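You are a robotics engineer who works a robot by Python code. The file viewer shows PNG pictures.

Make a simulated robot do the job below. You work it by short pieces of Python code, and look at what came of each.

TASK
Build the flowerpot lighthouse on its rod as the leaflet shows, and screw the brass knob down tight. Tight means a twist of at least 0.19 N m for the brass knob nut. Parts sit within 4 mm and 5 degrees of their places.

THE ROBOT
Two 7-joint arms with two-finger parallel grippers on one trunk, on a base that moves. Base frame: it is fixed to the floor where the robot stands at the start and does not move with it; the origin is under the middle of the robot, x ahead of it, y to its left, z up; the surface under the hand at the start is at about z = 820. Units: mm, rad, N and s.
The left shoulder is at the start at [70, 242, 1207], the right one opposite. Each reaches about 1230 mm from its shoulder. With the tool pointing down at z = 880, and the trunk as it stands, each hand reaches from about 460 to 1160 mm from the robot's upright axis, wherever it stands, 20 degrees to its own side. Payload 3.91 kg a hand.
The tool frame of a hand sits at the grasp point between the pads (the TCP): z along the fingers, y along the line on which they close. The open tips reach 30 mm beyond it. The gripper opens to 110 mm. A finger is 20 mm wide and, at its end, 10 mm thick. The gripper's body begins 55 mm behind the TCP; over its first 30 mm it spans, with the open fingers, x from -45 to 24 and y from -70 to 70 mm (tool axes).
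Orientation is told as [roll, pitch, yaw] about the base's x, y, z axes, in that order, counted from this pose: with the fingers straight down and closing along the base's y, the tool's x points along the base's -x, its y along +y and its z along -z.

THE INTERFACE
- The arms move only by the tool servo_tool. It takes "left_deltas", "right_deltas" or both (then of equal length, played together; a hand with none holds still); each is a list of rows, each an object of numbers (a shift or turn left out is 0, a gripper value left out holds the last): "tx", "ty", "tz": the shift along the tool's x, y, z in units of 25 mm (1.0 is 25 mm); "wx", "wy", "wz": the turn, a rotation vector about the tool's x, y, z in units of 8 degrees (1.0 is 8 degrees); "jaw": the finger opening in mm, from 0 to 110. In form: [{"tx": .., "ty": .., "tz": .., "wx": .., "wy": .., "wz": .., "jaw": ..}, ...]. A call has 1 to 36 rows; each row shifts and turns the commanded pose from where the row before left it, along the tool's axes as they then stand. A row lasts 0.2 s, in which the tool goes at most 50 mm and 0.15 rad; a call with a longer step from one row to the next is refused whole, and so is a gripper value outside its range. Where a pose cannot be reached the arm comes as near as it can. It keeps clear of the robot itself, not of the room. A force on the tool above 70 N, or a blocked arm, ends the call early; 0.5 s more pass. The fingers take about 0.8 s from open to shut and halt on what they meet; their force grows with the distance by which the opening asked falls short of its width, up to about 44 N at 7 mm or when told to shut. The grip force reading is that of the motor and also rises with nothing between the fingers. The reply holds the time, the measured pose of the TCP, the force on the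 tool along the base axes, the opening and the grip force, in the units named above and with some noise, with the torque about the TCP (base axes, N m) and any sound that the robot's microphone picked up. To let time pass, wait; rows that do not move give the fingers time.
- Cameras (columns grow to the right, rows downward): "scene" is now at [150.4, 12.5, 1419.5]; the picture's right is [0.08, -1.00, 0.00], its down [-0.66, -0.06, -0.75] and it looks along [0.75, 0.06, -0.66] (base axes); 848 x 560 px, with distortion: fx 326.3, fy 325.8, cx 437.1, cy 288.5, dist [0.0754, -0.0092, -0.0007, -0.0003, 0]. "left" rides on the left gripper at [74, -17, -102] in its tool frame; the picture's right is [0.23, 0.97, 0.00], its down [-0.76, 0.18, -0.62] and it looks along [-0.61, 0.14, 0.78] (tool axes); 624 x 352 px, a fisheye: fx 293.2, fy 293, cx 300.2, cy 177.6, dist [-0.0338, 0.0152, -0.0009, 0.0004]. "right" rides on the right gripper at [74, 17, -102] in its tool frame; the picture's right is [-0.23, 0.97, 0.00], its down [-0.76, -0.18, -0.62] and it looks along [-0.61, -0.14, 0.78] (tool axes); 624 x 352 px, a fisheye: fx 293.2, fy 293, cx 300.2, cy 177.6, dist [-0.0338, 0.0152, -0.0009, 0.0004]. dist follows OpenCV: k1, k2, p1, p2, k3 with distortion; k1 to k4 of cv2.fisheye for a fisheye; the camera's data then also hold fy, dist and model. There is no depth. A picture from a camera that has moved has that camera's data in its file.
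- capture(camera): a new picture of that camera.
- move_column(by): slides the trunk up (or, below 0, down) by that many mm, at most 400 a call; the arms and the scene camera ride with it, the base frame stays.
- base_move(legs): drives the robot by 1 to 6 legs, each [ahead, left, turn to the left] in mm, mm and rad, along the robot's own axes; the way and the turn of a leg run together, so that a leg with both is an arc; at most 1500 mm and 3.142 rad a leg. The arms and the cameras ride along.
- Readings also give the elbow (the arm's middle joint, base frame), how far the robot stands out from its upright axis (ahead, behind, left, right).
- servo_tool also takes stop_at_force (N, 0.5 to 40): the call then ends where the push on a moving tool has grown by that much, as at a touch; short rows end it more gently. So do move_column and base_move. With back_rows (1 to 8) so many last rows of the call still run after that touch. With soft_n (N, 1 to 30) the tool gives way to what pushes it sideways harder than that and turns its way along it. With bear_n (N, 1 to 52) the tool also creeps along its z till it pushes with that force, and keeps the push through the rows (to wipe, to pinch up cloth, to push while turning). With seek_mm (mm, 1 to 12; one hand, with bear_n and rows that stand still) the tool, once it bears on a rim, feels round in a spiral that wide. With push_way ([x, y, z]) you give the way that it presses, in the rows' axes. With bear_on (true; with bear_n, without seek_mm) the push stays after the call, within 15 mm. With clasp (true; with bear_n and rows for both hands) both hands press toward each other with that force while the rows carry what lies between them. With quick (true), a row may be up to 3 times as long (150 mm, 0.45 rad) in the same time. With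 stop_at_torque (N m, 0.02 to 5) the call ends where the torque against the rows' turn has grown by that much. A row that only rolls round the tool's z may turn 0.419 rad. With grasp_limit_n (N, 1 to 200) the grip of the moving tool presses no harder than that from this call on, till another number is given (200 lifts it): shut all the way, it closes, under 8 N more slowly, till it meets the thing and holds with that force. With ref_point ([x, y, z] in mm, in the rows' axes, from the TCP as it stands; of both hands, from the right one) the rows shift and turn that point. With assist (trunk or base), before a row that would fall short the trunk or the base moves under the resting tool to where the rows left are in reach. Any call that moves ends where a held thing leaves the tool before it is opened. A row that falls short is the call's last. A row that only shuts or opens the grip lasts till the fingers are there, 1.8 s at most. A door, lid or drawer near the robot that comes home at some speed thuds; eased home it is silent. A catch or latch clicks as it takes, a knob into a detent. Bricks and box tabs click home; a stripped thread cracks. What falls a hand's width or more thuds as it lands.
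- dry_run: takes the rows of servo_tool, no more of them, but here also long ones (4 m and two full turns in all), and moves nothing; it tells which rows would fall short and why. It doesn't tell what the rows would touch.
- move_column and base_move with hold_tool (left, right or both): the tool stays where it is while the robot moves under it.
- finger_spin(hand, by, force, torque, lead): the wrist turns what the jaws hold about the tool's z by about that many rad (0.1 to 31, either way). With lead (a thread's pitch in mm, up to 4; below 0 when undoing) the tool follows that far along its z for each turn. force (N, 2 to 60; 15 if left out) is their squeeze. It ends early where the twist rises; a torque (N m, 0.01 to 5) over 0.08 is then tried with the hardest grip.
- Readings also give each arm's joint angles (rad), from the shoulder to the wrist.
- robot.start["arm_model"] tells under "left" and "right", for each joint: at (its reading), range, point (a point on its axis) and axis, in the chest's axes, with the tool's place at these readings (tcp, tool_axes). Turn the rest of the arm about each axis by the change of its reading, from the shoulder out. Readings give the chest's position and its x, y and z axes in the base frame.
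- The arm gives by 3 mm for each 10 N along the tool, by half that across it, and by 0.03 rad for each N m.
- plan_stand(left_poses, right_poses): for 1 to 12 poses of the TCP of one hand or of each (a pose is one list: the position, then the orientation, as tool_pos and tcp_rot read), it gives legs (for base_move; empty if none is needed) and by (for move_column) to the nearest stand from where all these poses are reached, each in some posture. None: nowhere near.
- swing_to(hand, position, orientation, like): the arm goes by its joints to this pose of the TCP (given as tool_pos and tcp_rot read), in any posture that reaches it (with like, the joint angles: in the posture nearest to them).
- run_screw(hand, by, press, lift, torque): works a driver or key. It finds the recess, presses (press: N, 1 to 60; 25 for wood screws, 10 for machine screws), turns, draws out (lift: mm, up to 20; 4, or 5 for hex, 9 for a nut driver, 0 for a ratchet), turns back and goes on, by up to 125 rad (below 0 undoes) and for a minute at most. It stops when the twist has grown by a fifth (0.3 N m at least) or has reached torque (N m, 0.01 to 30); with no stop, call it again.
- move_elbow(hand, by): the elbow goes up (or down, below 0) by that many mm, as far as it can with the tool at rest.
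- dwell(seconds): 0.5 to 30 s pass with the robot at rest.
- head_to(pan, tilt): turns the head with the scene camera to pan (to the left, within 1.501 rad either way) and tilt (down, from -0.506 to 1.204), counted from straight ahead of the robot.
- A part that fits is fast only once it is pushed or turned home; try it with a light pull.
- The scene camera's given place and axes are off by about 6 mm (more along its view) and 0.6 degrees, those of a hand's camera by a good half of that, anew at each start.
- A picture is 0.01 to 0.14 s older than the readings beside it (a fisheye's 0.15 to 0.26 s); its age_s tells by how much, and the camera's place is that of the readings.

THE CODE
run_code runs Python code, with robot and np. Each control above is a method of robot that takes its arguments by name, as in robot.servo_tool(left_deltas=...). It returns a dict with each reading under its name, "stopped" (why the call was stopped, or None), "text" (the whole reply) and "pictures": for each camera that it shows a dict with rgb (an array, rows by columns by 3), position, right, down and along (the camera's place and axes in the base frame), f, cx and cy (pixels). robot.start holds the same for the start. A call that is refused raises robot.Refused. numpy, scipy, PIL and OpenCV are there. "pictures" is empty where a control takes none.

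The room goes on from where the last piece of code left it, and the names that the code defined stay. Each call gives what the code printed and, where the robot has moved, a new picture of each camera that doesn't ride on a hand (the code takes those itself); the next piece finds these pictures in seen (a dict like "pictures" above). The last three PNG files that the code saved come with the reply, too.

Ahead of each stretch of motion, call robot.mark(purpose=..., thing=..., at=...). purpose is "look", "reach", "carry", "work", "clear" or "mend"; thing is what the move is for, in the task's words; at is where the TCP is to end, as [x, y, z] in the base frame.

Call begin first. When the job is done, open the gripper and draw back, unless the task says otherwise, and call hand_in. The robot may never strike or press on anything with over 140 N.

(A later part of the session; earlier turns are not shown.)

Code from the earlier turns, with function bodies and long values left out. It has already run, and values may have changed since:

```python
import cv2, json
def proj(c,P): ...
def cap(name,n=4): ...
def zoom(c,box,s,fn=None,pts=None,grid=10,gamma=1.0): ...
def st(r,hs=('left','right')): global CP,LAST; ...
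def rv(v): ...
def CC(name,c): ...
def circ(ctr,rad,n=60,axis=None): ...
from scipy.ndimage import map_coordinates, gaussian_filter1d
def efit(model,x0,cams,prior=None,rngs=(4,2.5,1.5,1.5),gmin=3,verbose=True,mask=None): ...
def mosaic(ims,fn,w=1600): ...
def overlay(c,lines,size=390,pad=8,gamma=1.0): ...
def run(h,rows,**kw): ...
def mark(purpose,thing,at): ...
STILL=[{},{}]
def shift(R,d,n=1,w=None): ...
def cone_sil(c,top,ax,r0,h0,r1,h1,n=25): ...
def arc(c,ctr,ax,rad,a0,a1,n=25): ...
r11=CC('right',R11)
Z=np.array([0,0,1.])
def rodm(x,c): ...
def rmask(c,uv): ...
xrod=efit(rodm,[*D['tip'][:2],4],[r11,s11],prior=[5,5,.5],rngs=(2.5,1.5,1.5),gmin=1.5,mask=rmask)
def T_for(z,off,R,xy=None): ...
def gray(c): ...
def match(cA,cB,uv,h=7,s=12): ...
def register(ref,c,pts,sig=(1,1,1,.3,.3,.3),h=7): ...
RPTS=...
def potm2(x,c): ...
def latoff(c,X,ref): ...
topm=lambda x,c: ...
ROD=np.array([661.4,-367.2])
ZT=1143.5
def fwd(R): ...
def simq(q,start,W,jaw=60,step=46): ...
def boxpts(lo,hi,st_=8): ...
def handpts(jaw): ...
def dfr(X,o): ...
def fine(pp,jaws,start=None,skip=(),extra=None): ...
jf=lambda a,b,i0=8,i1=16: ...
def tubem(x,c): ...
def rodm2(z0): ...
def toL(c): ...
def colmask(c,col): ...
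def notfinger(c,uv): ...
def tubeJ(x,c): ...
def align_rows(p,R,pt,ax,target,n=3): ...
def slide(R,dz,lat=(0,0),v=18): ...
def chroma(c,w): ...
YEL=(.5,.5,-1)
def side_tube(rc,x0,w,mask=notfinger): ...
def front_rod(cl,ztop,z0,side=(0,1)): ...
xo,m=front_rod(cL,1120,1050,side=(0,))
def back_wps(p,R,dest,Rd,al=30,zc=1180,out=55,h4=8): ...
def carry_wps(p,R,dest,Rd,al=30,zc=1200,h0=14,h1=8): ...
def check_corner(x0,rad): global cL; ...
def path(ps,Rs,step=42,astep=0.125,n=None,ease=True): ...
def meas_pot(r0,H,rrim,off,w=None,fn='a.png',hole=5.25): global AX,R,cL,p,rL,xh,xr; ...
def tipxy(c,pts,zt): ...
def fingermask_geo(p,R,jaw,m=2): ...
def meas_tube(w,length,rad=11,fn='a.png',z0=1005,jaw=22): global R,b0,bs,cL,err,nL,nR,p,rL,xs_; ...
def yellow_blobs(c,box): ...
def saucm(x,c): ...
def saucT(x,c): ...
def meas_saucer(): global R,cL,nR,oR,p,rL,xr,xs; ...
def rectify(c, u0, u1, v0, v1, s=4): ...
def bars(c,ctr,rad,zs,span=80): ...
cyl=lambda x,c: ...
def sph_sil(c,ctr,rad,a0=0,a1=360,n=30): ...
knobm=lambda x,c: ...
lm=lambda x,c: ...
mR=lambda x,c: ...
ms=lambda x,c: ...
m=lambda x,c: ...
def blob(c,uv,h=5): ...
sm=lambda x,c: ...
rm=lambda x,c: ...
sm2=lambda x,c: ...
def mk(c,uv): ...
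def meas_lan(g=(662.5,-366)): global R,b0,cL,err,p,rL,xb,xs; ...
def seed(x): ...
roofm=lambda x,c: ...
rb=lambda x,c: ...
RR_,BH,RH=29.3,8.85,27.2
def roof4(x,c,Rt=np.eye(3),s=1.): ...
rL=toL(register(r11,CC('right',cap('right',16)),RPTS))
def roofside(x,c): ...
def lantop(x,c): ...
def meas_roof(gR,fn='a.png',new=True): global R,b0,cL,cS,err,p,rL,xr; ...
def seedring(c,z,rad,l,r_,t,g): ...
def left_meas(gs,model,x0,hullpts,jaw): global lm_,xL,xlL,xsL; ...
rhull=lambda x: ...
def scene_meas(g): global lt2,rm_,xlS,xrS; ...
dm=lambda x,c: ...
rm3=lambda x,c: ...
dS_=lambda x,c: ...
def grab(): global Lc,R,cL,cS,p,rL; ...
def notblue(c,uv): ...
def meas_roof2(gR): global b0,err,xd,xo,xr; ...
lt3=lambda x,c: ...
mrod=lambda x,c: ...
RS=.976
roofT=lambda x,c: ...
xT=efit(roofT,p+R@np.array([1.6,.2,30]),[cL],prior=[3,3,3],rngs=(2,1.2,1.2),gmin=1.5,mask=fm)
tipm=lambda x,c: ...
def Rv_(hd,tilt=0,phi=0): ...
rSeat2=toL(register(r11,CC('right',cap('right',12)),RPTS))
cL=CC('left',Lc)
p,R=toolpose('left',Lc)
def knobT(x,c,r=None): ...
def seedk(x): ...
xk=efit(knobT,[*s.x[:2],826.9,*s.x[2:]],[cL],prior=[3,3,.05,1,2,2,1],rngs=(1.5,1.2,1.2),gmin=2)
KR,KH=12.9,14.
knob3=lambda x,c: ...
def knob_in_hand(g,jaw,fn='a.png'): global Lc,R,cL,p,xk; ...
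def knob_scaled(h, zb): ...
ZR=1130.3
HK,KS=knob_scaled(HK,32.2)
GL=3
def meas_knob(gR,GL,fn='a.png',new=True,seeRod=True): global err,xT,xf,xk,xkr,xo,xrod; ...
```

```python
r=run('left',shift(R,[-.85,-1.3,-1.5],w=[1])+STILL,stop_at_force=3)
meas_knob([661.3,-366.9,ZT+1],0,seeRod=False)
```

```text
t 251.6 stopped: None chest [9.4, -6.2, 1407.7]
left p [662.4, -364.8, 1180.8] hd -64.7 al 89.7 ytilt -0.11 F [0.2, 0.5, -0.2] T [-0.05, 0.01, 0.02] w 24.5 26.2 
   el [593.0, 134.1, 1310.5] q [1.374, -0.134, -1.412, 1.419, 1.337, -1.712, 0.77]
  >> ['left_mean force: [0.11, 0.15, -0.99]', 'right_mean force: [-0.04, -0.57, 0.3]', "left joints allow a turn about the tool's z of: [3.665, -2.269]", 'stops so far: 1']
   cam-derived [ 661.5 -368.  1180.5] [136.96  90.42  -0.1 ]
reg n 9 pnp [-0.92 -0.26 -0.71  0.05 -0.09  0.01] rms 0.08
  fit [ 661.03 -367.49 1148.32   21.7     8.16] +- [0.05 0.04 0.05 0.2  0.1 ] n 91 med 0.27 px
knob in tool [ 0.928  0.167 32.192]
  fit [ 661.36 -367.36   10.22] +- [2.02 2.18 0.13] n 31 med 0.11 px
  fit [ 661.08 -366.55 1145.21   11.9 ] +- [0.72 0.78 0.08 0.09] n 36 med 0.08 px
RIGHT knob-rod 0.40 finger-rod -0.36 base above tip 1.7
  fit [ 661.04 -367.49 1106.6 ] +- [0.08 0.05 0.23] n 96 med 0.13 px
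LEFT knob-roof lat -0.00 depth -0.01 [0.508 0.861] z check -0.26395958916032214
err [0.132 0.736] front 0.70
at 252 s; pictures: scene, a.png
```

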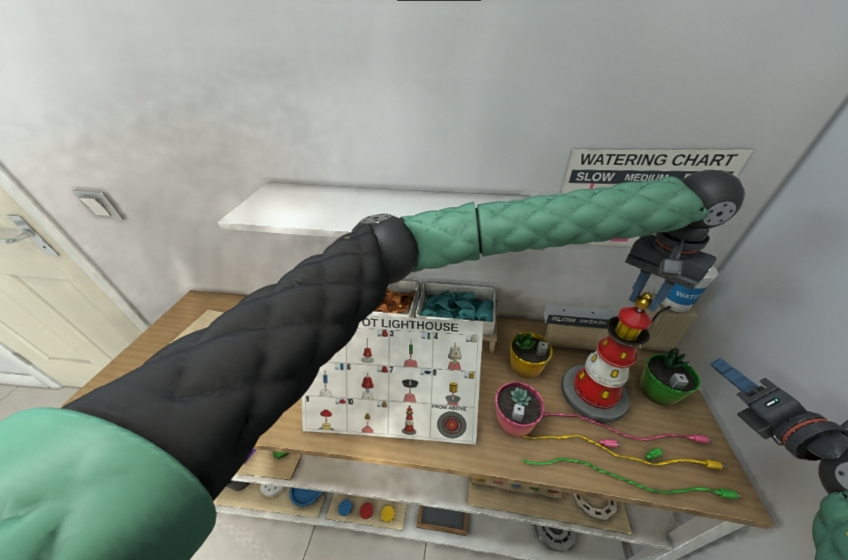

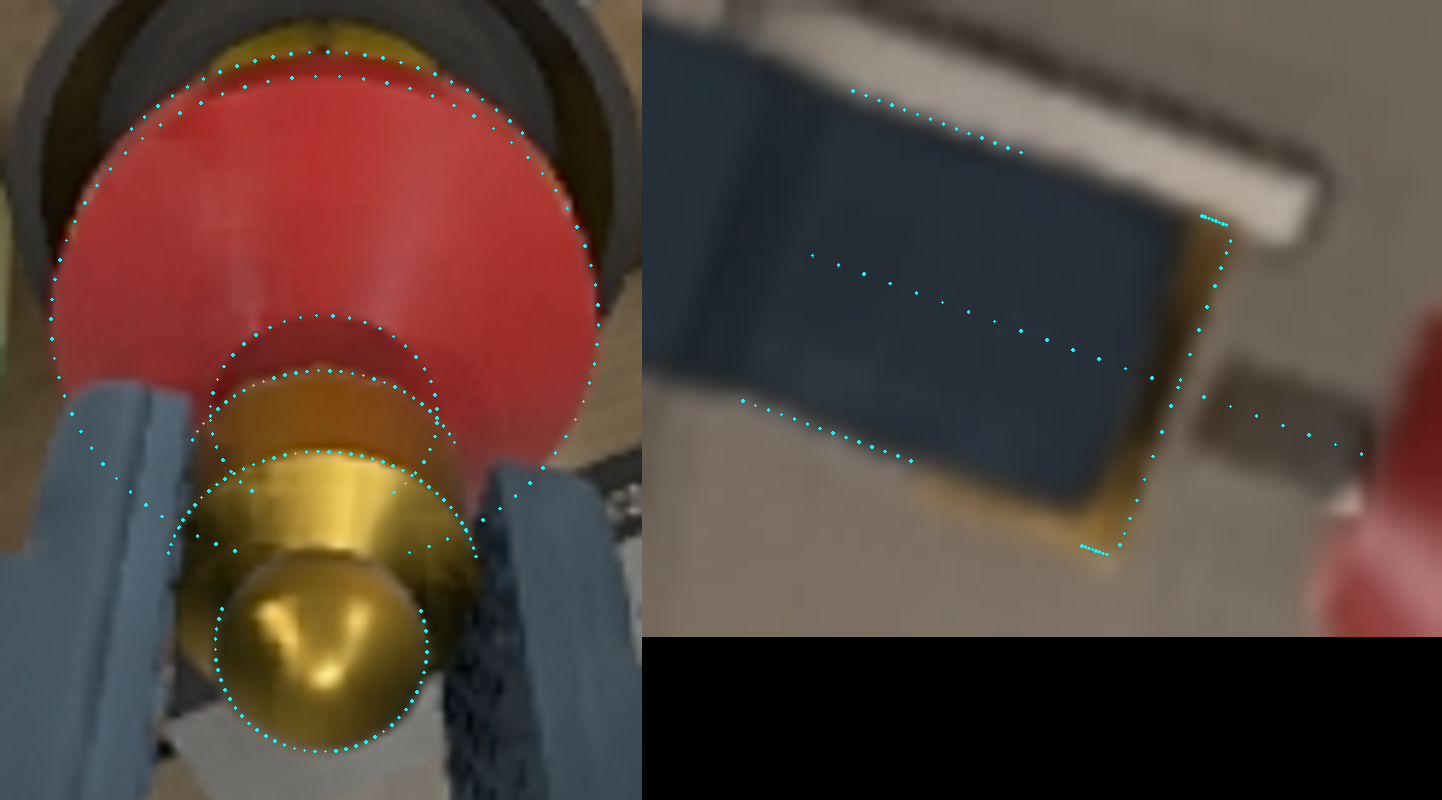

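```python
r=run('left',shift(R,[-.1,-.7,-1.2])+shift(R,[0,0,-7.5],5),stop_at_force=4)
meas_knob([661.3,-366.9,ZT-1.5],0,seeRod=False)
```

```text
t 253.2 stopped: None chest [9.4, -6.1, 1407.8]
left p [663.3, -366.6, 1171.8] hd -64.7 al 89.7 ytilt -0.11 F [0.5, 0.3, -1.1] T [-0.05, 0.03, 0.02] w 24.5 25.8 
   el [591.0, 134.1, 1307.1] q [1.365, -0.136, -1.417, 1.415, 1.328, -1.705, 0.768]
  >> ["left joints allow a turn about the tool's z of: [3.665, -2.269]", 'stops so far: 1']
   cam-derived [ 661.2 -367.1 1171.9] [136.9   90.4   -0.13]
reg n 9 pnp [-0.92 -0.23 -0.78  0.04 -0.08  0.01] rms 0.09
  fit [ 660.75 -366.53 1139.68   21.36    8.38] +- [0.05 0.05 0.05 0.25 0.12] n 91 med 0.30 px
knob in tool [ 0.924  0.228 32.193]
  fit [ 661.46 -367.45   10.22] +- [2.01 2.17 0.13] n 31 med 0.13 px
  fit [ 660.57 -366.04 1140.     11.8 ] +- [1.03 1.13 0.12 0.12] n 36 med 0.17 px
RIGHT knob-rod 1.13 finger-rod -0.49 base above tip -3.5
  fit [ 661.31 -365.48 1104.9 ] +- [0.09 0.06 0.26] n 85 med 0.16 px
LEFT knob-roof lat -1.19 depth 0.03 [0.495 0.869] z check 1.46030626264087
err [-1.341  0.207] front -0.48
at 253 s; pictures: scene, a.png
```

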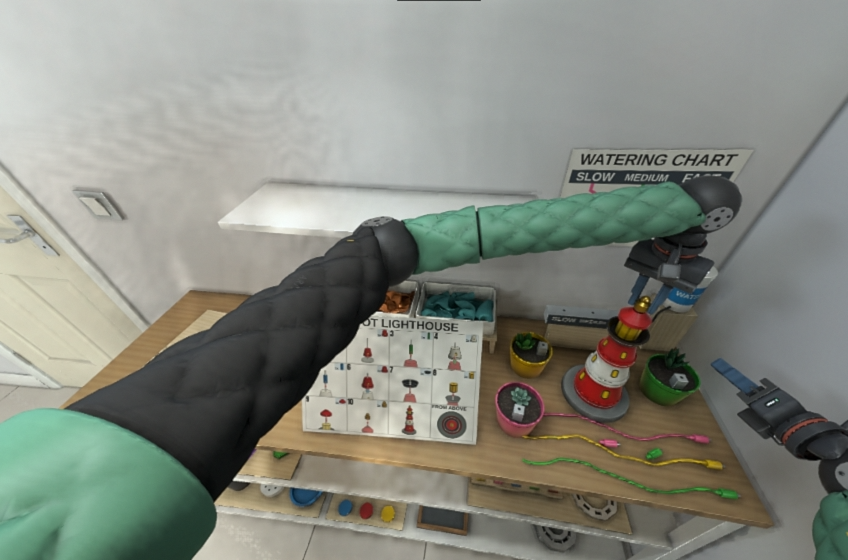

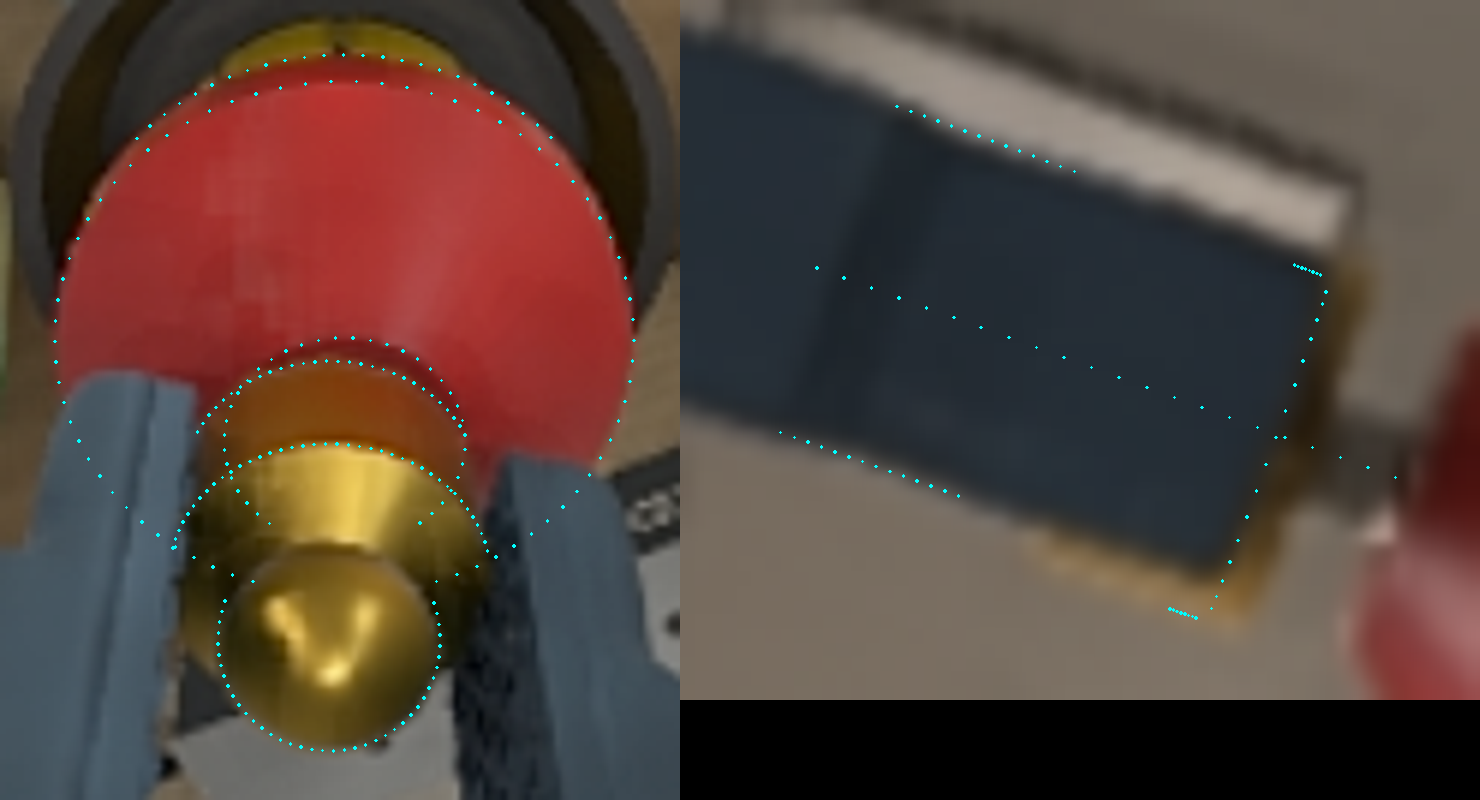

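```python
r=run('left',shift(R,[.2,.2,-1.5])+shift(R,[0,0,-7.5],5),stop_at_force=4)
print(r['text'].split('\n')[-3:])
grab(); u=proj(rL,np.r_[ROD,ZT-10]).astype(int)
gapm=lambda zz:[circ([661.3,-366.9,z],r_,40) for z,r_ in zz]
mosaic([zoom(rL,(u[0]-30,u[1]-28,u[0]+30,u[1]+28),13),zoom(cL,(240,60,360,190),6,gamma=.8)],'a.png'); print('base z by pose',(p+R@HK)[2]-3.1)
```

```text
t 254.3 stopped: stopped in row 3 (left hand): the force on the tool changed by as much as was asked; the commanded pose now lies on the row's line, as far along as the tool got chest [9.1, -5.8, 1407.7]
left p [661.3, -365.5, 1170.9] hd -42.9 al 89.8 ytilt 0.00 F [-2.1, 2.2, -0.4] T [0.03, 0.01, 0.0] w 24.5 25.5 
   el [590.1, 134.4, 1306.0] q [1.363, -0.136, -1.419, 1.414, 1.328, -1.707, 0.766]
  >> ["left joints allow a turn about the tool's z of: [3.665, -2.269]", 'stops so far: 1']
   cam-derived [ 662.2 -366.9 1169.6] [137.01  90.35  -0.01]
['head pan, tilt: [0.084, 0.716]', 'stops so far: 1', "stopped in row 3 (left hand): the force on the tool changed by as much as was asked; the commanded pose now lies on the row's line, as far along as the tool got"]
reg n 9 pnp [-0.8  -0.25 -0.77  0.05 -0.08  0.01] rms 0.09
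base z by pose 1134.3437574956145
at 254 s; pictures: scene, a.png
```

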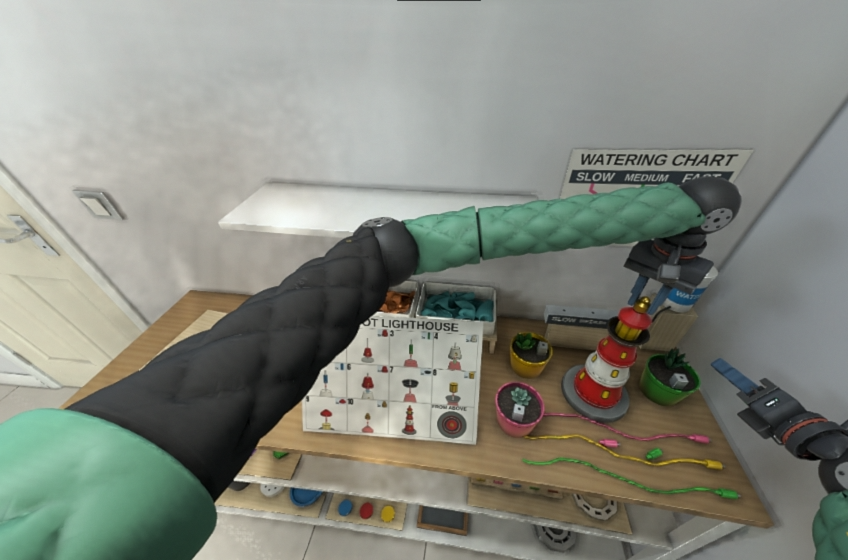

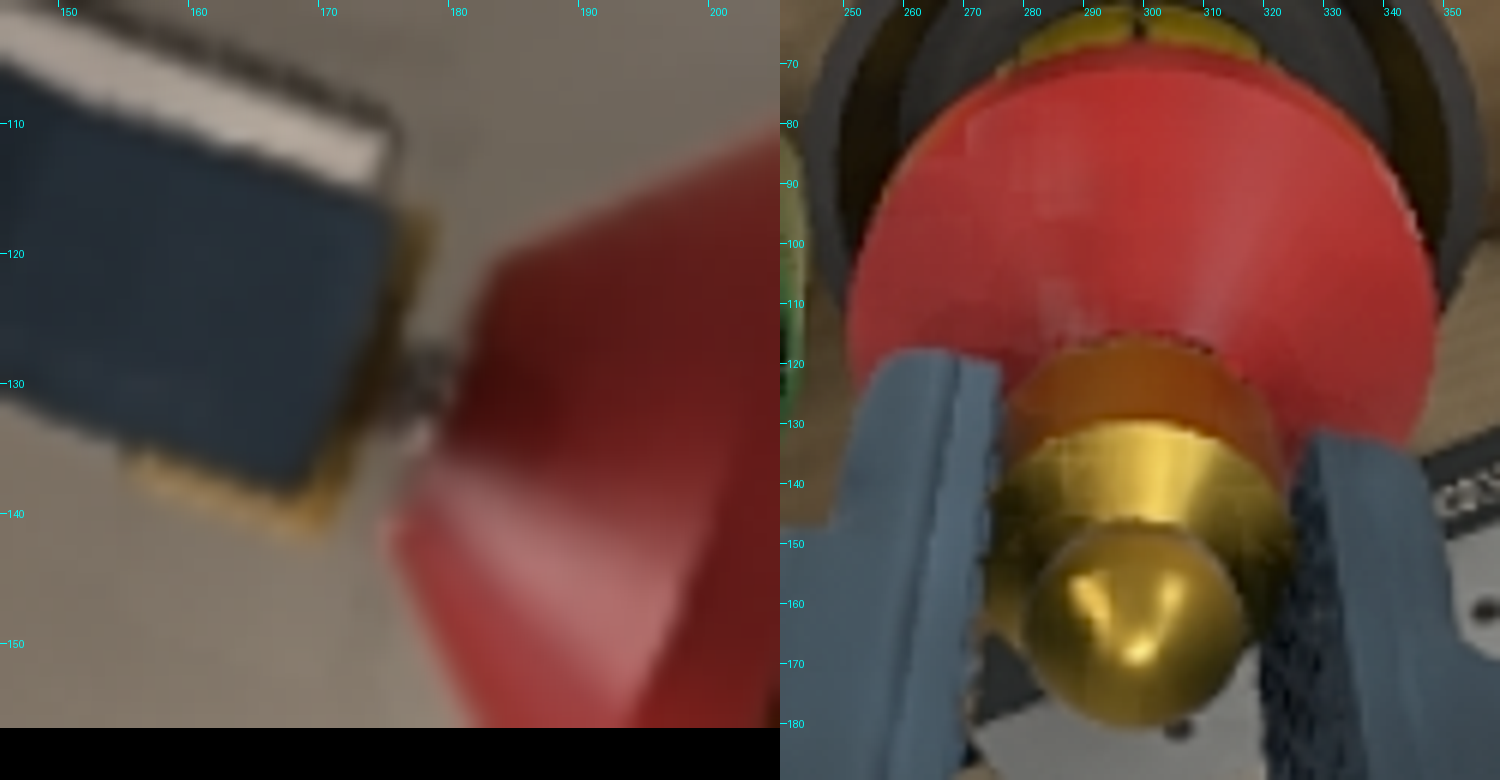

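```python
U=np.radians(8); pA,RA=p.copy(),R.copy(); rA=rL
w=np.array([1,2,3,3,3,3,3,3,3,3,3,2,1.]); ang=w/w.sum()*3.14
mark('work','brass knob',p-[0,0,5])
try:
    r=run('left',[dict(wz=float(a/U)) for a in ang]+STILL,ref_point=[1.15,.2,32],bear_n=4,stop_at_torque=.12)
except robot.Refused as e: print('refused',e)
grab(); u=proj(rL,np.r_[ROD,ZT-10]).astype(int)
mosaic([zoom(rA,(u[0]-30,u[1]-28,u[0]+30,u[1]+28),9),zoom(rL,(u[0]-30,u[1]-28,u[0]+30,u[1]+28),9),zoom(cL,(240,60,360,190),4,gamma=.8)],'a.png'); print('dz',p[2]-pA[2])
```

```text
t 257.5 stopped: None chest [9.0, -6.4, 1407.8]
left p [660.1, -365.0, 1169.2] hd -88.2 al 89.7 ytilt 0.23 F [0.4, -2.9, 4.6] T [-0.03, -0.02, 0.04] w 24.5 26.4 
   el [600.4, 139.9, 1346.6] q [1.445, -0.124, -1.513, 1.421, 1.429, -1.616, -2.36]
  >> ['left_mean force: [-0.01, -2.46, 3.11]', 'right_mean force: [0.28, -0.07, 0.02]', "left joints allow a turn about the tool's z of: [0.524, -5.411]", 'stops so far: 1']
   cam-derived [ 658.9 -364.7 1168.4] [-43.2   89.85   0.18]
reg n 9 pnp [-0.82 -0.14 -0.64  0.07 -0.08  0.02] rms 0.06
dz -1.282419271310573
at 258 s; pictures: scene, a.png
```

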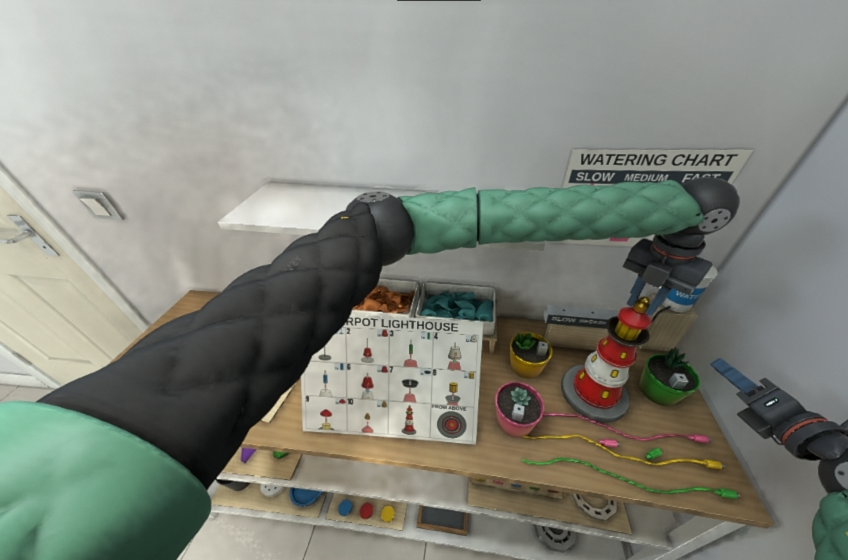

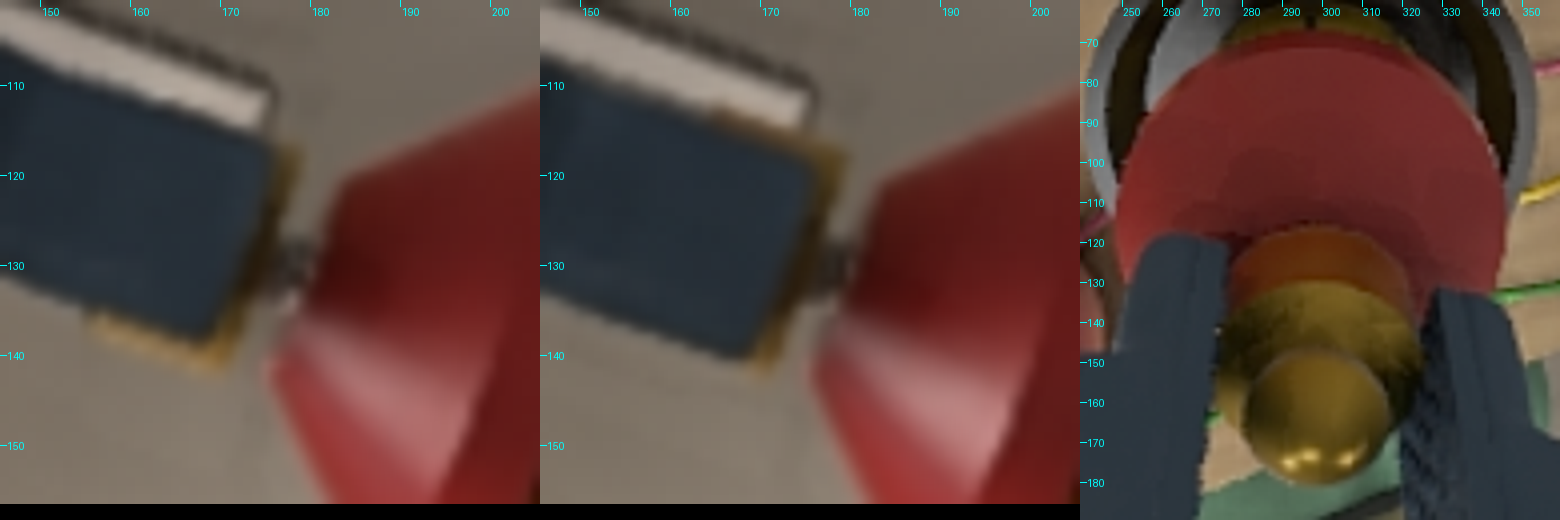

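```python
ref=np.array([661.3,-366.9]); nR=np.array([-.733,.68])
def gapprof(c,lat=(-9.5,-8,-6.5,6.5,8,9.5)):
    zs=np.arange(1124,1141,.1); f=c['rgb'].astype(float); P=[]
    for l in lat:
        uv=proj(c,np.c_[np.tile(ref+l*nR,(len(zs),1)),zs]); P.append(np.stack([map_coordinates(f[...,k],[uv[:,1],uv[:,0]],order=3) for k in range(3)],-1))
    P=np.mean(P,0); B=gaussian_filter1d(P[:,2],3,order=1); i=np.argmin(np.where(zs>1131,B,0)); j=np.argmax(np.where(zs<1134,B,0))
    cen=lambda i:(zs[i-8:i+9]*np.abs(B[i-8:i+9])).sum()/np.abs(B[i-8:i+9]).sum()
    return round(cen(i),2),round(cen(j),2)
print('before',gapprof(rA),'after',gapprof(rL))
fg=lambda x,c:[np.array([np.r_[x[:2],0]+R[:,1]*np.sign(R[:,1]@(c['position']-p))*20+R[:,0]*sx*x[2]+Z*(1134+z) for z in np.linspace(16,28,14)]) for sx in (1,-1)]
xf=efit(fg,[*(ref+nR*1),10.2],[rL],prior=[3,3,.5],rngs=(2,1.5),gmin=2); print('finger-rod',latoff(rL,xf,ref)[1])
kk=lambda x,c:[arc(c,np.array(x[:3]),Z,KR*KS,-62,62,30),arc(c,np.array(x[:3])+KH*KS*Z,Z,KR*KS,-75,75,40),sph_sil(c,np.array(x[:3])+x[3]*Z,x[4],-110,110,40)]
xk=efit(kk,[*(p+R@HK),21.4,8.3],[cL],prior=[2,2,.05,1.,.2],rngs=(1.5,1.2,1.2),gmin=2,mask=fingermask_geo(p,R,24.5,1)); print('knob in tool',R.T@(xk[:3]-p))
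```

```text
before (np.float64(1134.47), np.float64(1129.91)) after (np.float64(1133.89), np.float64(1130.19))
  fit [ 660.68 -367.13   10.85] +- [2.09 2.27 0.14] n 31 med 0.12 px
finger-rod 0.3002813186703053
  fit [ 659.43 -365.52 1136.18   21.21    8.41] +- [0.06 0.05 0.05 0.23 0.12] n 90 med 0.22 px
knob in tool [ 0.819  0.156 32.192]
at 258 s; pictures: none, as the robot has not moved
```

```python
d=R@np.array([.75,0,0])+[0,-.35,1.8]
row=shift(R,d)[0]; row['jaw']=34
w=np.array([1,2,3,3,3,3,3,3,2,1.]); ang=w/w.sum()*3.14
r=run('left',[dict(jaw=34),row]+[dict(wz=float(-a/U)) for a in ang]+STILL,grasp_limit_n=200)
grab()
def knob_free():
    global xk,xf
    kf=lambda x,c:[arc(c,np.array(x[:3]),Z,KR*KS,-62,62,30),arc(c,np.array(x[:3])+KH*KS*Z,Z,KR*KS,-115,115,50),sph_sil(c,np.array(x[:3])+21.3*Z,8.35,-110,110,40)]
    jw=LAST['left_gripper_width']
    xk=efit(kf,p+R@np.array([0,.2,33]),[cL],prior=[3,3,2],rngs=(3,1.5,1.2),gmin=2,mask=fingermask_geo(p,R,jw,1)); print('knob in tool',R.T@(xk[:3]-p))
    print('gap',gapprof(rL)); u=proj(rL,np.r_[ROD,ZT-10]).astype(int)
    mosaic([overlay(cL,kf(xk,cL),600,pad=25,gamma=.8),zoom(rL,(u[0]-35,u[1]-28,u[0]+30,u[1]+28),11)],'a.png')
knob_free()
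fg=lambda x,c:[np.array([np.r_[x[:2],0]+R[:,1]*np.sign(R[:,1]@(c['position']-p))*25+R[:,0]*sx*x[2]+Z*(1134+z) for z in np.linspace(16,28,14)]) for sx in (1,-1)]
xf=efit(fg,[*ref,10.2],[rL],prior=[3,3,.5],rngs=(2,1.5),gmin=2); print('finger-rod',latoff(rL,xf,ref)[1])
```

```text
t 260.9 stopped: None chest [9.3, -6.1, 1407.7]
left p [659.9, -364.7, 1169.4] hd -159.3 al 89.9 ytilt -0.11 F [-0.2, 0.6, 0.1] T [0.0, 0.02, 0.02] w 34.0 0.1 
   el [588.5, 132.4, 1293.4] q [1.342, -0.138, -1.396, 1.417, 1.307, -1.731, 0.768]
  >> ['left_mean force: [0.0, 0.04, -0.43]', 'right_mean force: [0.51, 0.4, 0.04]', "left joints allow a turn about the tool's z of: [3.665, -2.269]", 'stops so far: 1']
   cam-derived [ 661.3 -365.7 1169.6] [137.29  90.    -0.02]
reg n 9 pnp [-0.66 -0.   -0.56  0.02 -0.1   0.05] rms 0.07
  fit [ 662.04 -366.35 1138.84] +- [0.13 0.08 0.23] n 122 med 0.31 px
knob in tool [-0.938  0.044 30.749]
gap (np.float64(1133.9), np.float64(1130.71))
  fit [ 660.32 -366.83   10.95] +- [2.1  2.28 0.15] n 31 med 0.17 px
finger-rod 0.7669334787929786
at 261 s; pictures: scene, a.png
```

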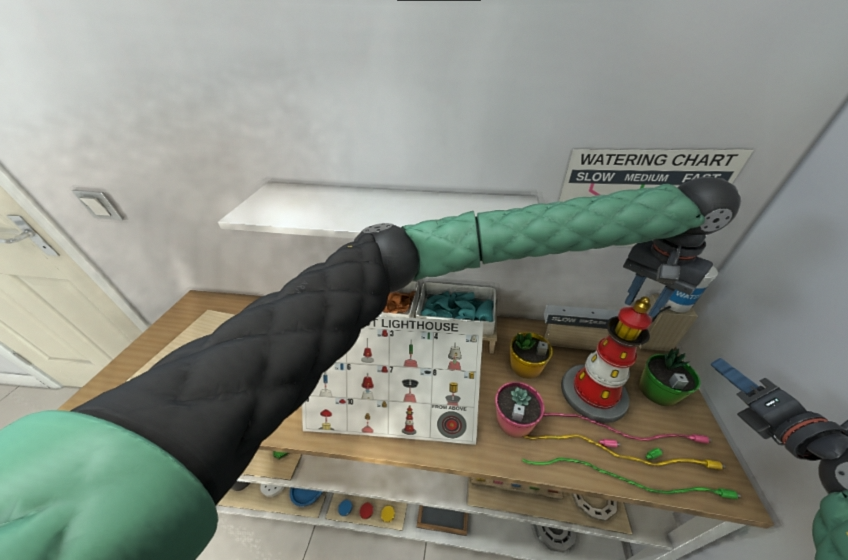

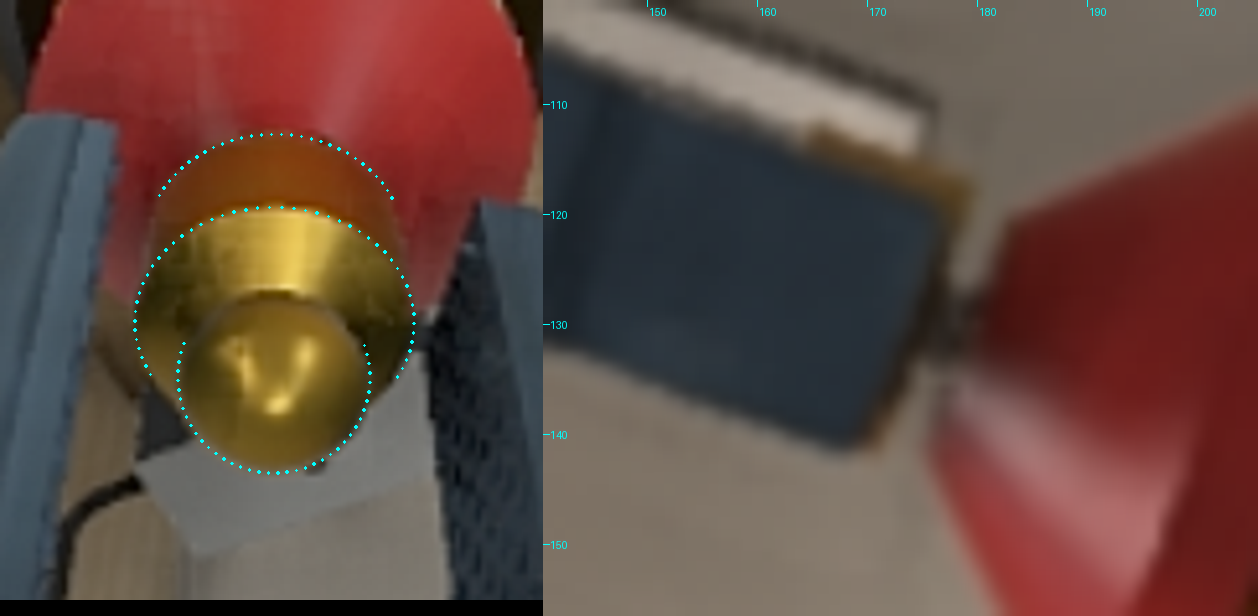

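```python
r=run('left',shift(R,R@np.array([-1.0,-.15,-2.2])))
grab(); knob_free()
```

```text
t 261.6 stopped: None chest [9.2, -6.2, 1407.7]
left p [661.5, -365.4, 1172.7] hd -159.4 al 89.9 ytilt -0.11 F [-0.5, -0.1, -0.3] T [-0.02, -0.04, 0.02] w 34.0 0.0 
   el [585.9, 129.4, 1295.4] q [1.344, -0.14, -1.395, 1.414, 1.309, -1.731, 0.763]
  >> ["left joints allow a turn about the tool's z of: [3.665, -2.269]", 'stops so far: 1']
   cam-derived [ 661.5 -366.8 1171.1] [137.12  89.94  -0.03]
reg n 9 pnp [-1.01 -0.23 -0.76  0.05 -0.09  0.01] rms 0.09
  fit [ 661.22 -366.39 1136.86] +- [0.13 0.08 0.26] n 123 med 0.30 px
knob in tool [ 0.451  0.09  34.251]
gap (np.float64(1133.89), np.float64(1130.3))
at 262 s; pictures: scene, a.png
```

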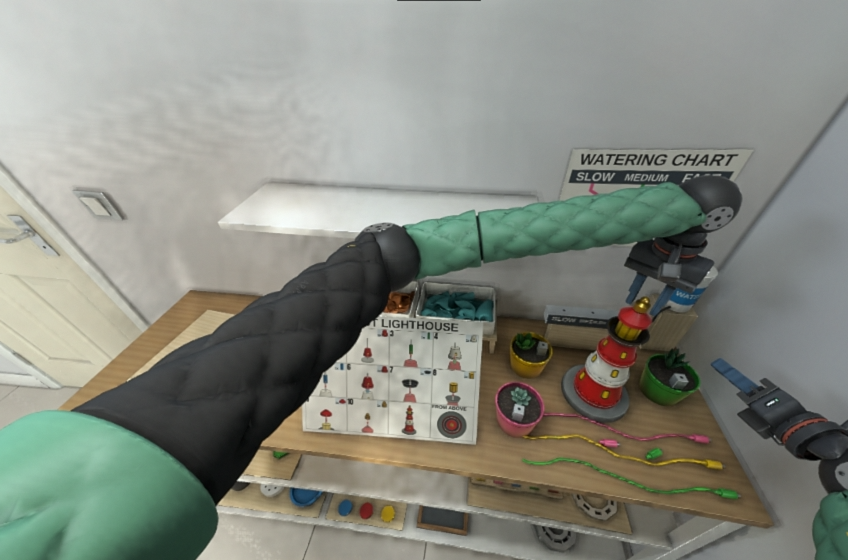

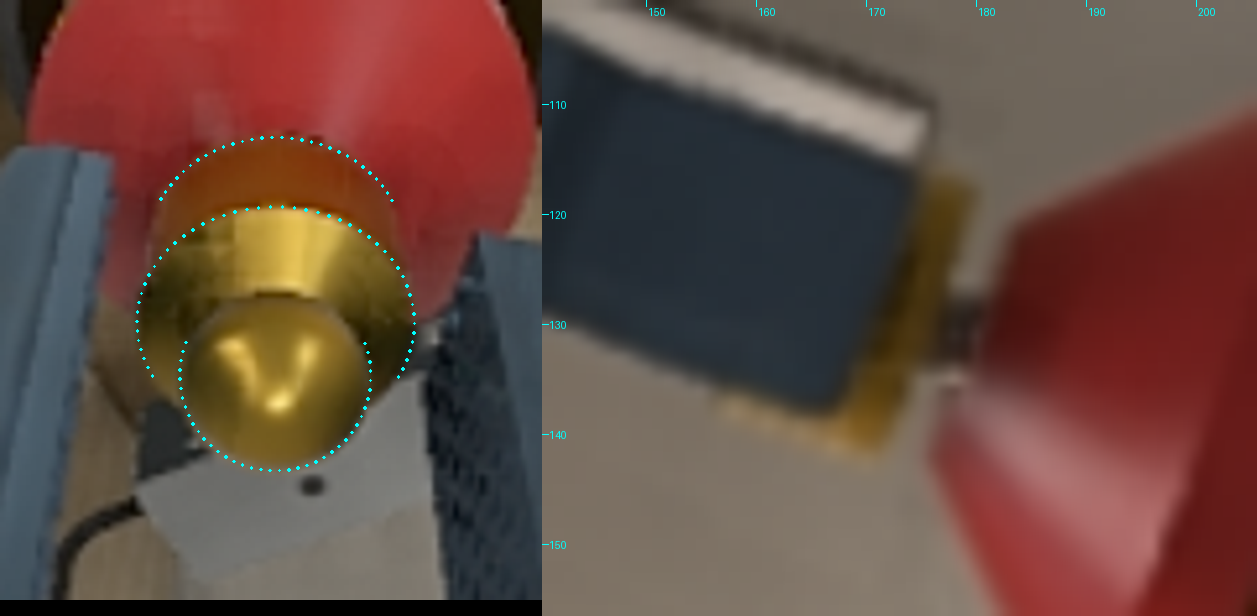

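```python
cPre=CC('scene',cap('scene',12)); rPre=rL
mark('work','brass knob',p-[0,0,4])
r=robot.finger_spin(hand='left',by=31,force=15,torque=.27,lead=1.25)
st(r,['left']); print(r['text'])
grab(); knob_free()
```

```text
t 321.7 stopped: None chest [9.8, -5.5, 1409.6]
left p [662.2, -365.2, 1168.9] hd 140.6 al 89.5 ytilt 0.11 F [0.4, -0.1, 0.1] T [0.0, 0.01, -0.03] w 39.0 0.0 
   el [581.9, 130.4, 1280.4] q [1.307, -0.145, -1.361, 1.414, 1.267, -1.765, -2.573]
  >> ['left_mean force: [-0.14, -0.4, -0.11]', 'right_mean force: [-0.01, -0.16, -0.06]', 'stops so far: 1', 'fingers rolled: 19.024', 'strokes: 7']
clock: 321.7
left_tool_pos: [662.2, -365.2, 1168.9]
left_tcp_rot: [0.002, -0.008, 2.209]
left_force: [0.4, -0.1, 0.1]
left_mean force: [-0.14, -0.4, -0.11]
left_ft_torque: [0.0, 0.01, -0.03]
left_gripper_width: 39.0
left_finger_force: 0.0
left_joint angles: [1.307, -0.145, -1.361, 1.414, 1.267, -1.765, -2.573]
left_elbow: [581.9, 130.4, 1280.4]
right_tool_pos: [551.2, -493.4, 1089.8]
right_tcp_rot: [-1.288, 0.789, 1.962]
right_force: [0.4, -0.5, -0.7]
right_mean force: [-0.01, -0.16, -0.06]
right_ft_torque: [-0.01, 0.0, 0.03]
right_gripper_width: 6.1
right_finger_force: 0.3
right_joint angles: [-0.274, 0.161, 0.609, 2.309, -2.091, 0.934, 0.161]
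right_elbow: [-44.5, -350.4, 891.0]
trunk travel left (down, up): [-854.0, 86.0]
robot x, y, heading: [0.4, 1.2, -0.002]
stands out: [746.0, 270.0, 314.0, 600.0]
chest position: [9.8, -5.5, 1409.6]
chest axes: [[1.0, 0.0, -0.0067], [0.0, 1.0, 0.0039], [0.0067, -0.0039, 1.0]]
head pan, tilt: [0.084, 0.716]
stops so far: 1
fingers rolled: 19.024
strokes: 7
reg n 9 pnp [-0.83 -0.3  -0.79  0.05 -0.09  0.01] rms 0.08
  fit [ 660.9  -365.42 1132.32] +- [0.1  0.09 0.19] n 123 med 0.24 px
knob in tool [ 1.128  0.701 34.961]
gap (np.float64(1131.09), np.float64(1134.24))
at 322 s; pictures: scene, a.png
```

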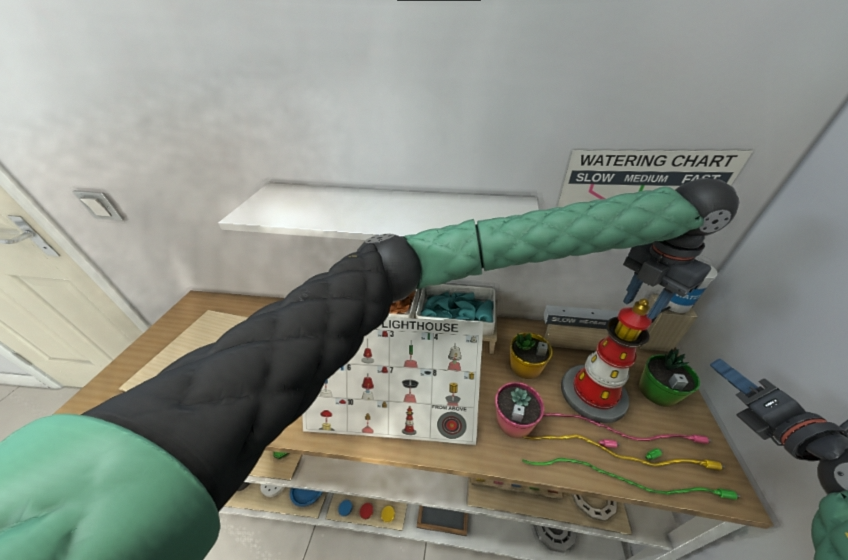

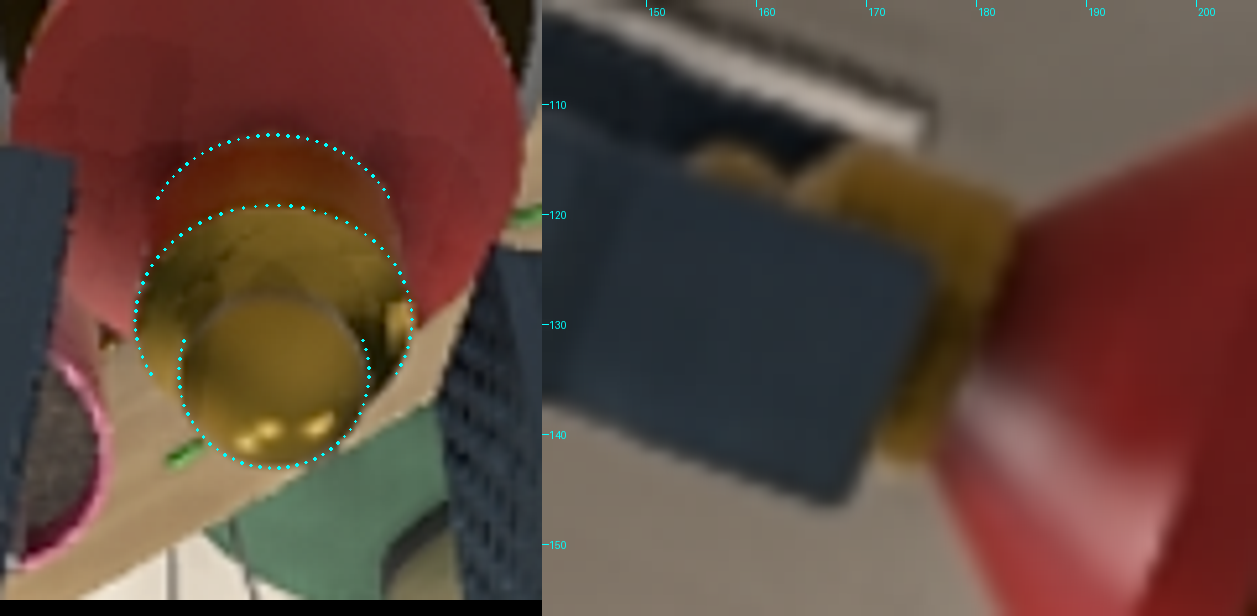

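```python
print({k:v for k,v in r.items() if k not in ('text','pictures') and not k.startswith('right')})
d=robot.dry_run(left_deltas=[dict(wz=.25/U)]); print(d['text'])
```

```text
{'stopped': None, 'clock': 321.7, 'left_tool_pos': [662.2, -365.2, 1168.9], 'left_tcp_rot': [0.002, -0.008, 2.209], 'left_force': [0.4, -0.1, 0.1], 'left_mean force': [-0.14, -0.4, -0.11], 'left_ft_torque': [0.0, 0.01, -0.03], 'left_gripper_width': 39.0, 'left_finger_force': 0.0, 'left_joint angles': [1.307, -0.145, -1.361, 1.414, 1.267, -1.765, -2.573], 'left_elbow': [581.9, 130.4, 1280.4], 'trunk travel left (down, up)': [-854.0, 86.0], 'robot x, y, heading': [0.4, 1.2, -0.002], 'stands out': [746.0, 270.0, 314.0, 600.0], 'chest position': [9.8, -5.5, 1409.6], 'chest axes': [[1.0, 0.0, -0.0067], [0.0, 1.0, 0.0039], [0.0067, -0.0039, 1.0]], 'head pan, tilt': [0.084, 0.716], 'stops so far': 1, 'fingers rolled': 19.024, 'strokes': 7}
every row is in reach
at 322 s; pictures: scene
```

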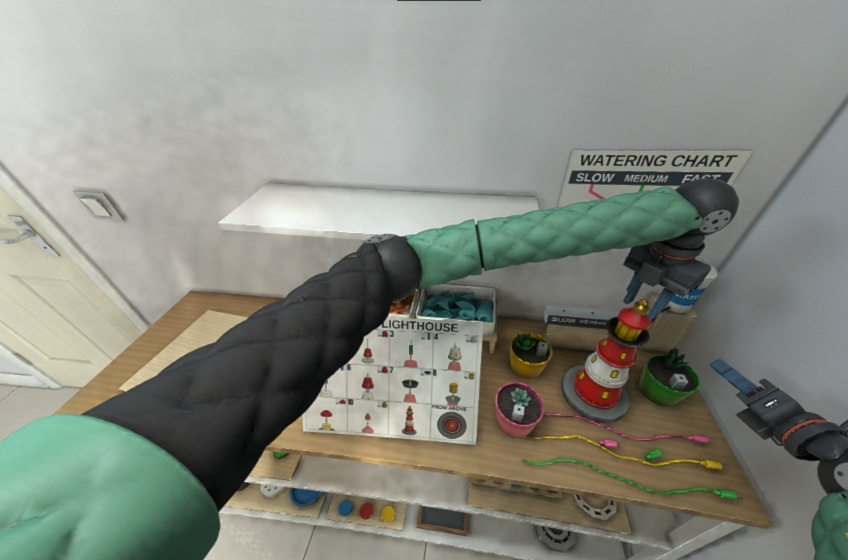

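```python
mark('work','brass knob',p)
r=robot.finger_spin(hand='left',by=6.3,force=15,torque=.27,lead=1.25)
st(r,['left']); print({k:v for k,v in r.items() if k not in ('text','pictures') and not k.startswith('right')})
grab(); knob_free()
```

```text
t 349.4 stopped: None chest [9.5, -5.8, 1407.7]
left p [661.8, -366.6, 1168.7] hd 120.2 al 89.5 ytilt -0.06 F [0.5, -0.6, -0.4] T [-0.01, -0.01, 0.0] w 39.1 0.1 
   el [580.4, 126.1, 1278.0] q [1.304, -0.152, -1.356, 1.405, 1.26, -1.775, -2.578]
  >> ['left_mean force: [0.33, -0.04, -0.17]', 'right_mean force: [0.4, -0.11, 0.17]', 'stops so far: 1', 'fingers rolled: 6.283', 'strokes: 3']
{'stopped': None, 'clock': 349.4, 'left_tool_pos': [661.8, -366.6, 1168.7], 'left_tcp_rot': [-0.001, -0.009, 2.209], 'left_force': [0.5, -0.6, -0.4], 'left_mean force': [0.33, -0.04, -0.17], 'left_ft_torque': [-0.01, -0.01, 0.0], 'left_gripper_width': 39.1, 'left_finger_force': 0.1, 'left_joint angles': [1.304, -0.152, -1.356, 1.405, 1.26, -1.775, -2.578], 'left_elbow': [580.4, 126.1, 1278.0], 'trunk travel left (down, up)': [-856.0, 84.0], 'robot x, y, heading': [0.4, 1.2, -0.002], 'stands out': [746.0, 270.0, 315.0, 600.0], 'chest position': [9.5, -5.8, 1407.7], 'chest axes': [[1.0, 0.0, -0.0067], [0.0, 1.0, 0.004], [0.0067, -0.004, 1.0]], 'head pan, tilt': [0.084, 0.716], 'stops so far': 1, 'fingers rolled': 6.283, 'strokes': 3}
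reg n 9 pnp [-0.88 -0.31 -0.77  0.04 -0.09  0.01] rms 0.09
  fit [ 660.68 -365.84 1133.44] +- [0.1  0.09 0.2 ] n 123 med 0.22 px
knob in tool [-0.582  0.261 34.728]
gap (np.float64(1131.0), np.float64(1133.63))
at 349 s; pictures: scene, a.png
```

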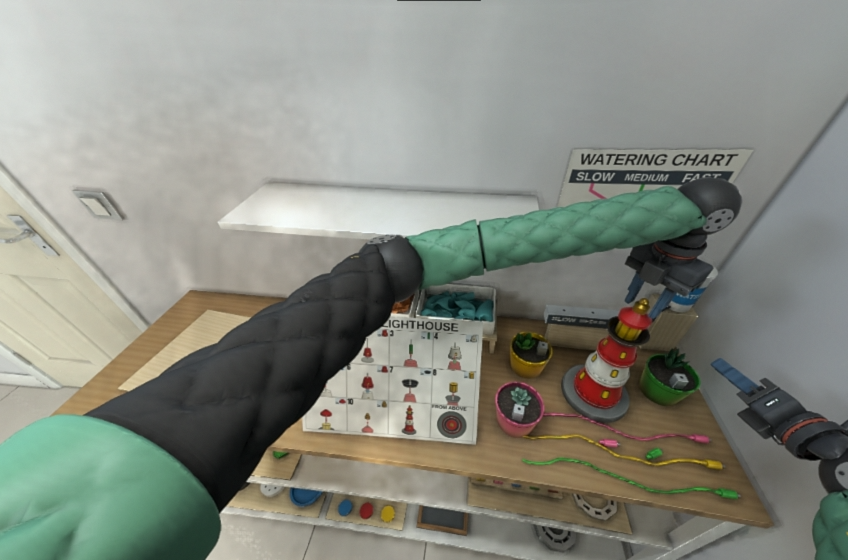

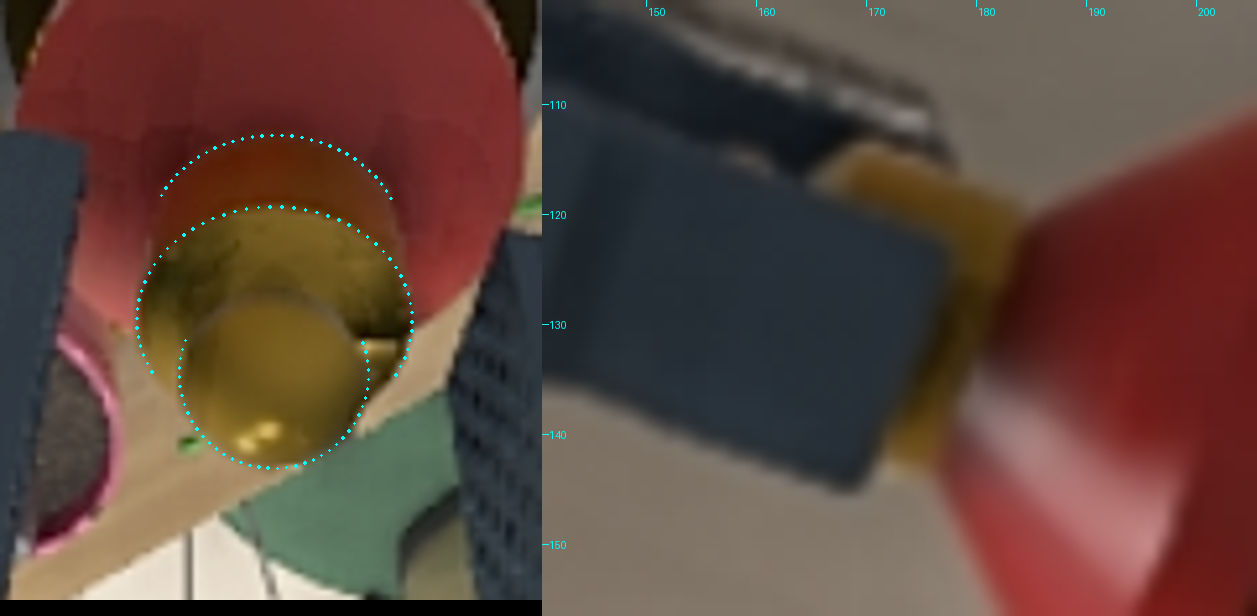

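```python
rNow=toL(register(r11,CC('right',cap('right',24)),RPTS)); cNow=CC('scene',cap('scene',24))
def edgez(c,lat,z0,z1,ch):
    zs=np.arange(z0,z1,.1); f=c['rgb'].astype(float)@np.array(ch,float); P=[]
    for l in lat:
        uv=proj(c,np.c_[np.tile(ref+l*nR,(len(zs),1)),zs]); P.append(map_coordinates(f,[uv[:,1],uv[:,0]],order=3))
    B=np.abs(gaussian_filter1d(np.mean(P,0),4,order=1,mode='nearest')); i=np.argmax(B); s=slice(max(0,i-10),i+11); return round((zs[s]*B[s]).sum()/B[s].sum(),2)
for nm,c in (('pre',rPre),('now',rNow),('seat',rSeat2)):
    print(nm,'cone -',edgez(c,[-20],1115,1128,[1,-.5,-.5]),'cone +',edgez(c,[22],1113,1126,[1,-.5,-.5]),'roof foot',edgez(c,[-26,26],1098,1108,[1,-.5,-.5]))
u=proj(rL,np.r_[ROD,1100]).astype(int); box=(u[0]-65,u[1]-40,u[0]+70,u[1]+60)
mosaic([zoom(rPre,box,6),zoom(rNow,box,6),zoom(cPre,(555,285,675,425),5),zoom(cNow,(555,285,675,425),5)],'a.png',w=1650)
```

```text
reg n 9 pnp [-0.88 -0.31 -0.77  0.04 -0.09  0.01] rms 0.09
pre cone - 1120.79 cone + 1118.9 roof foot 1100.99
now cone - 1119.73 cone + 1118.7 roof foot 1100.7
seat cone - 1120.51 cone + 1119.29 roof foot 1100.9
at 349 s; pictures: a.png
```

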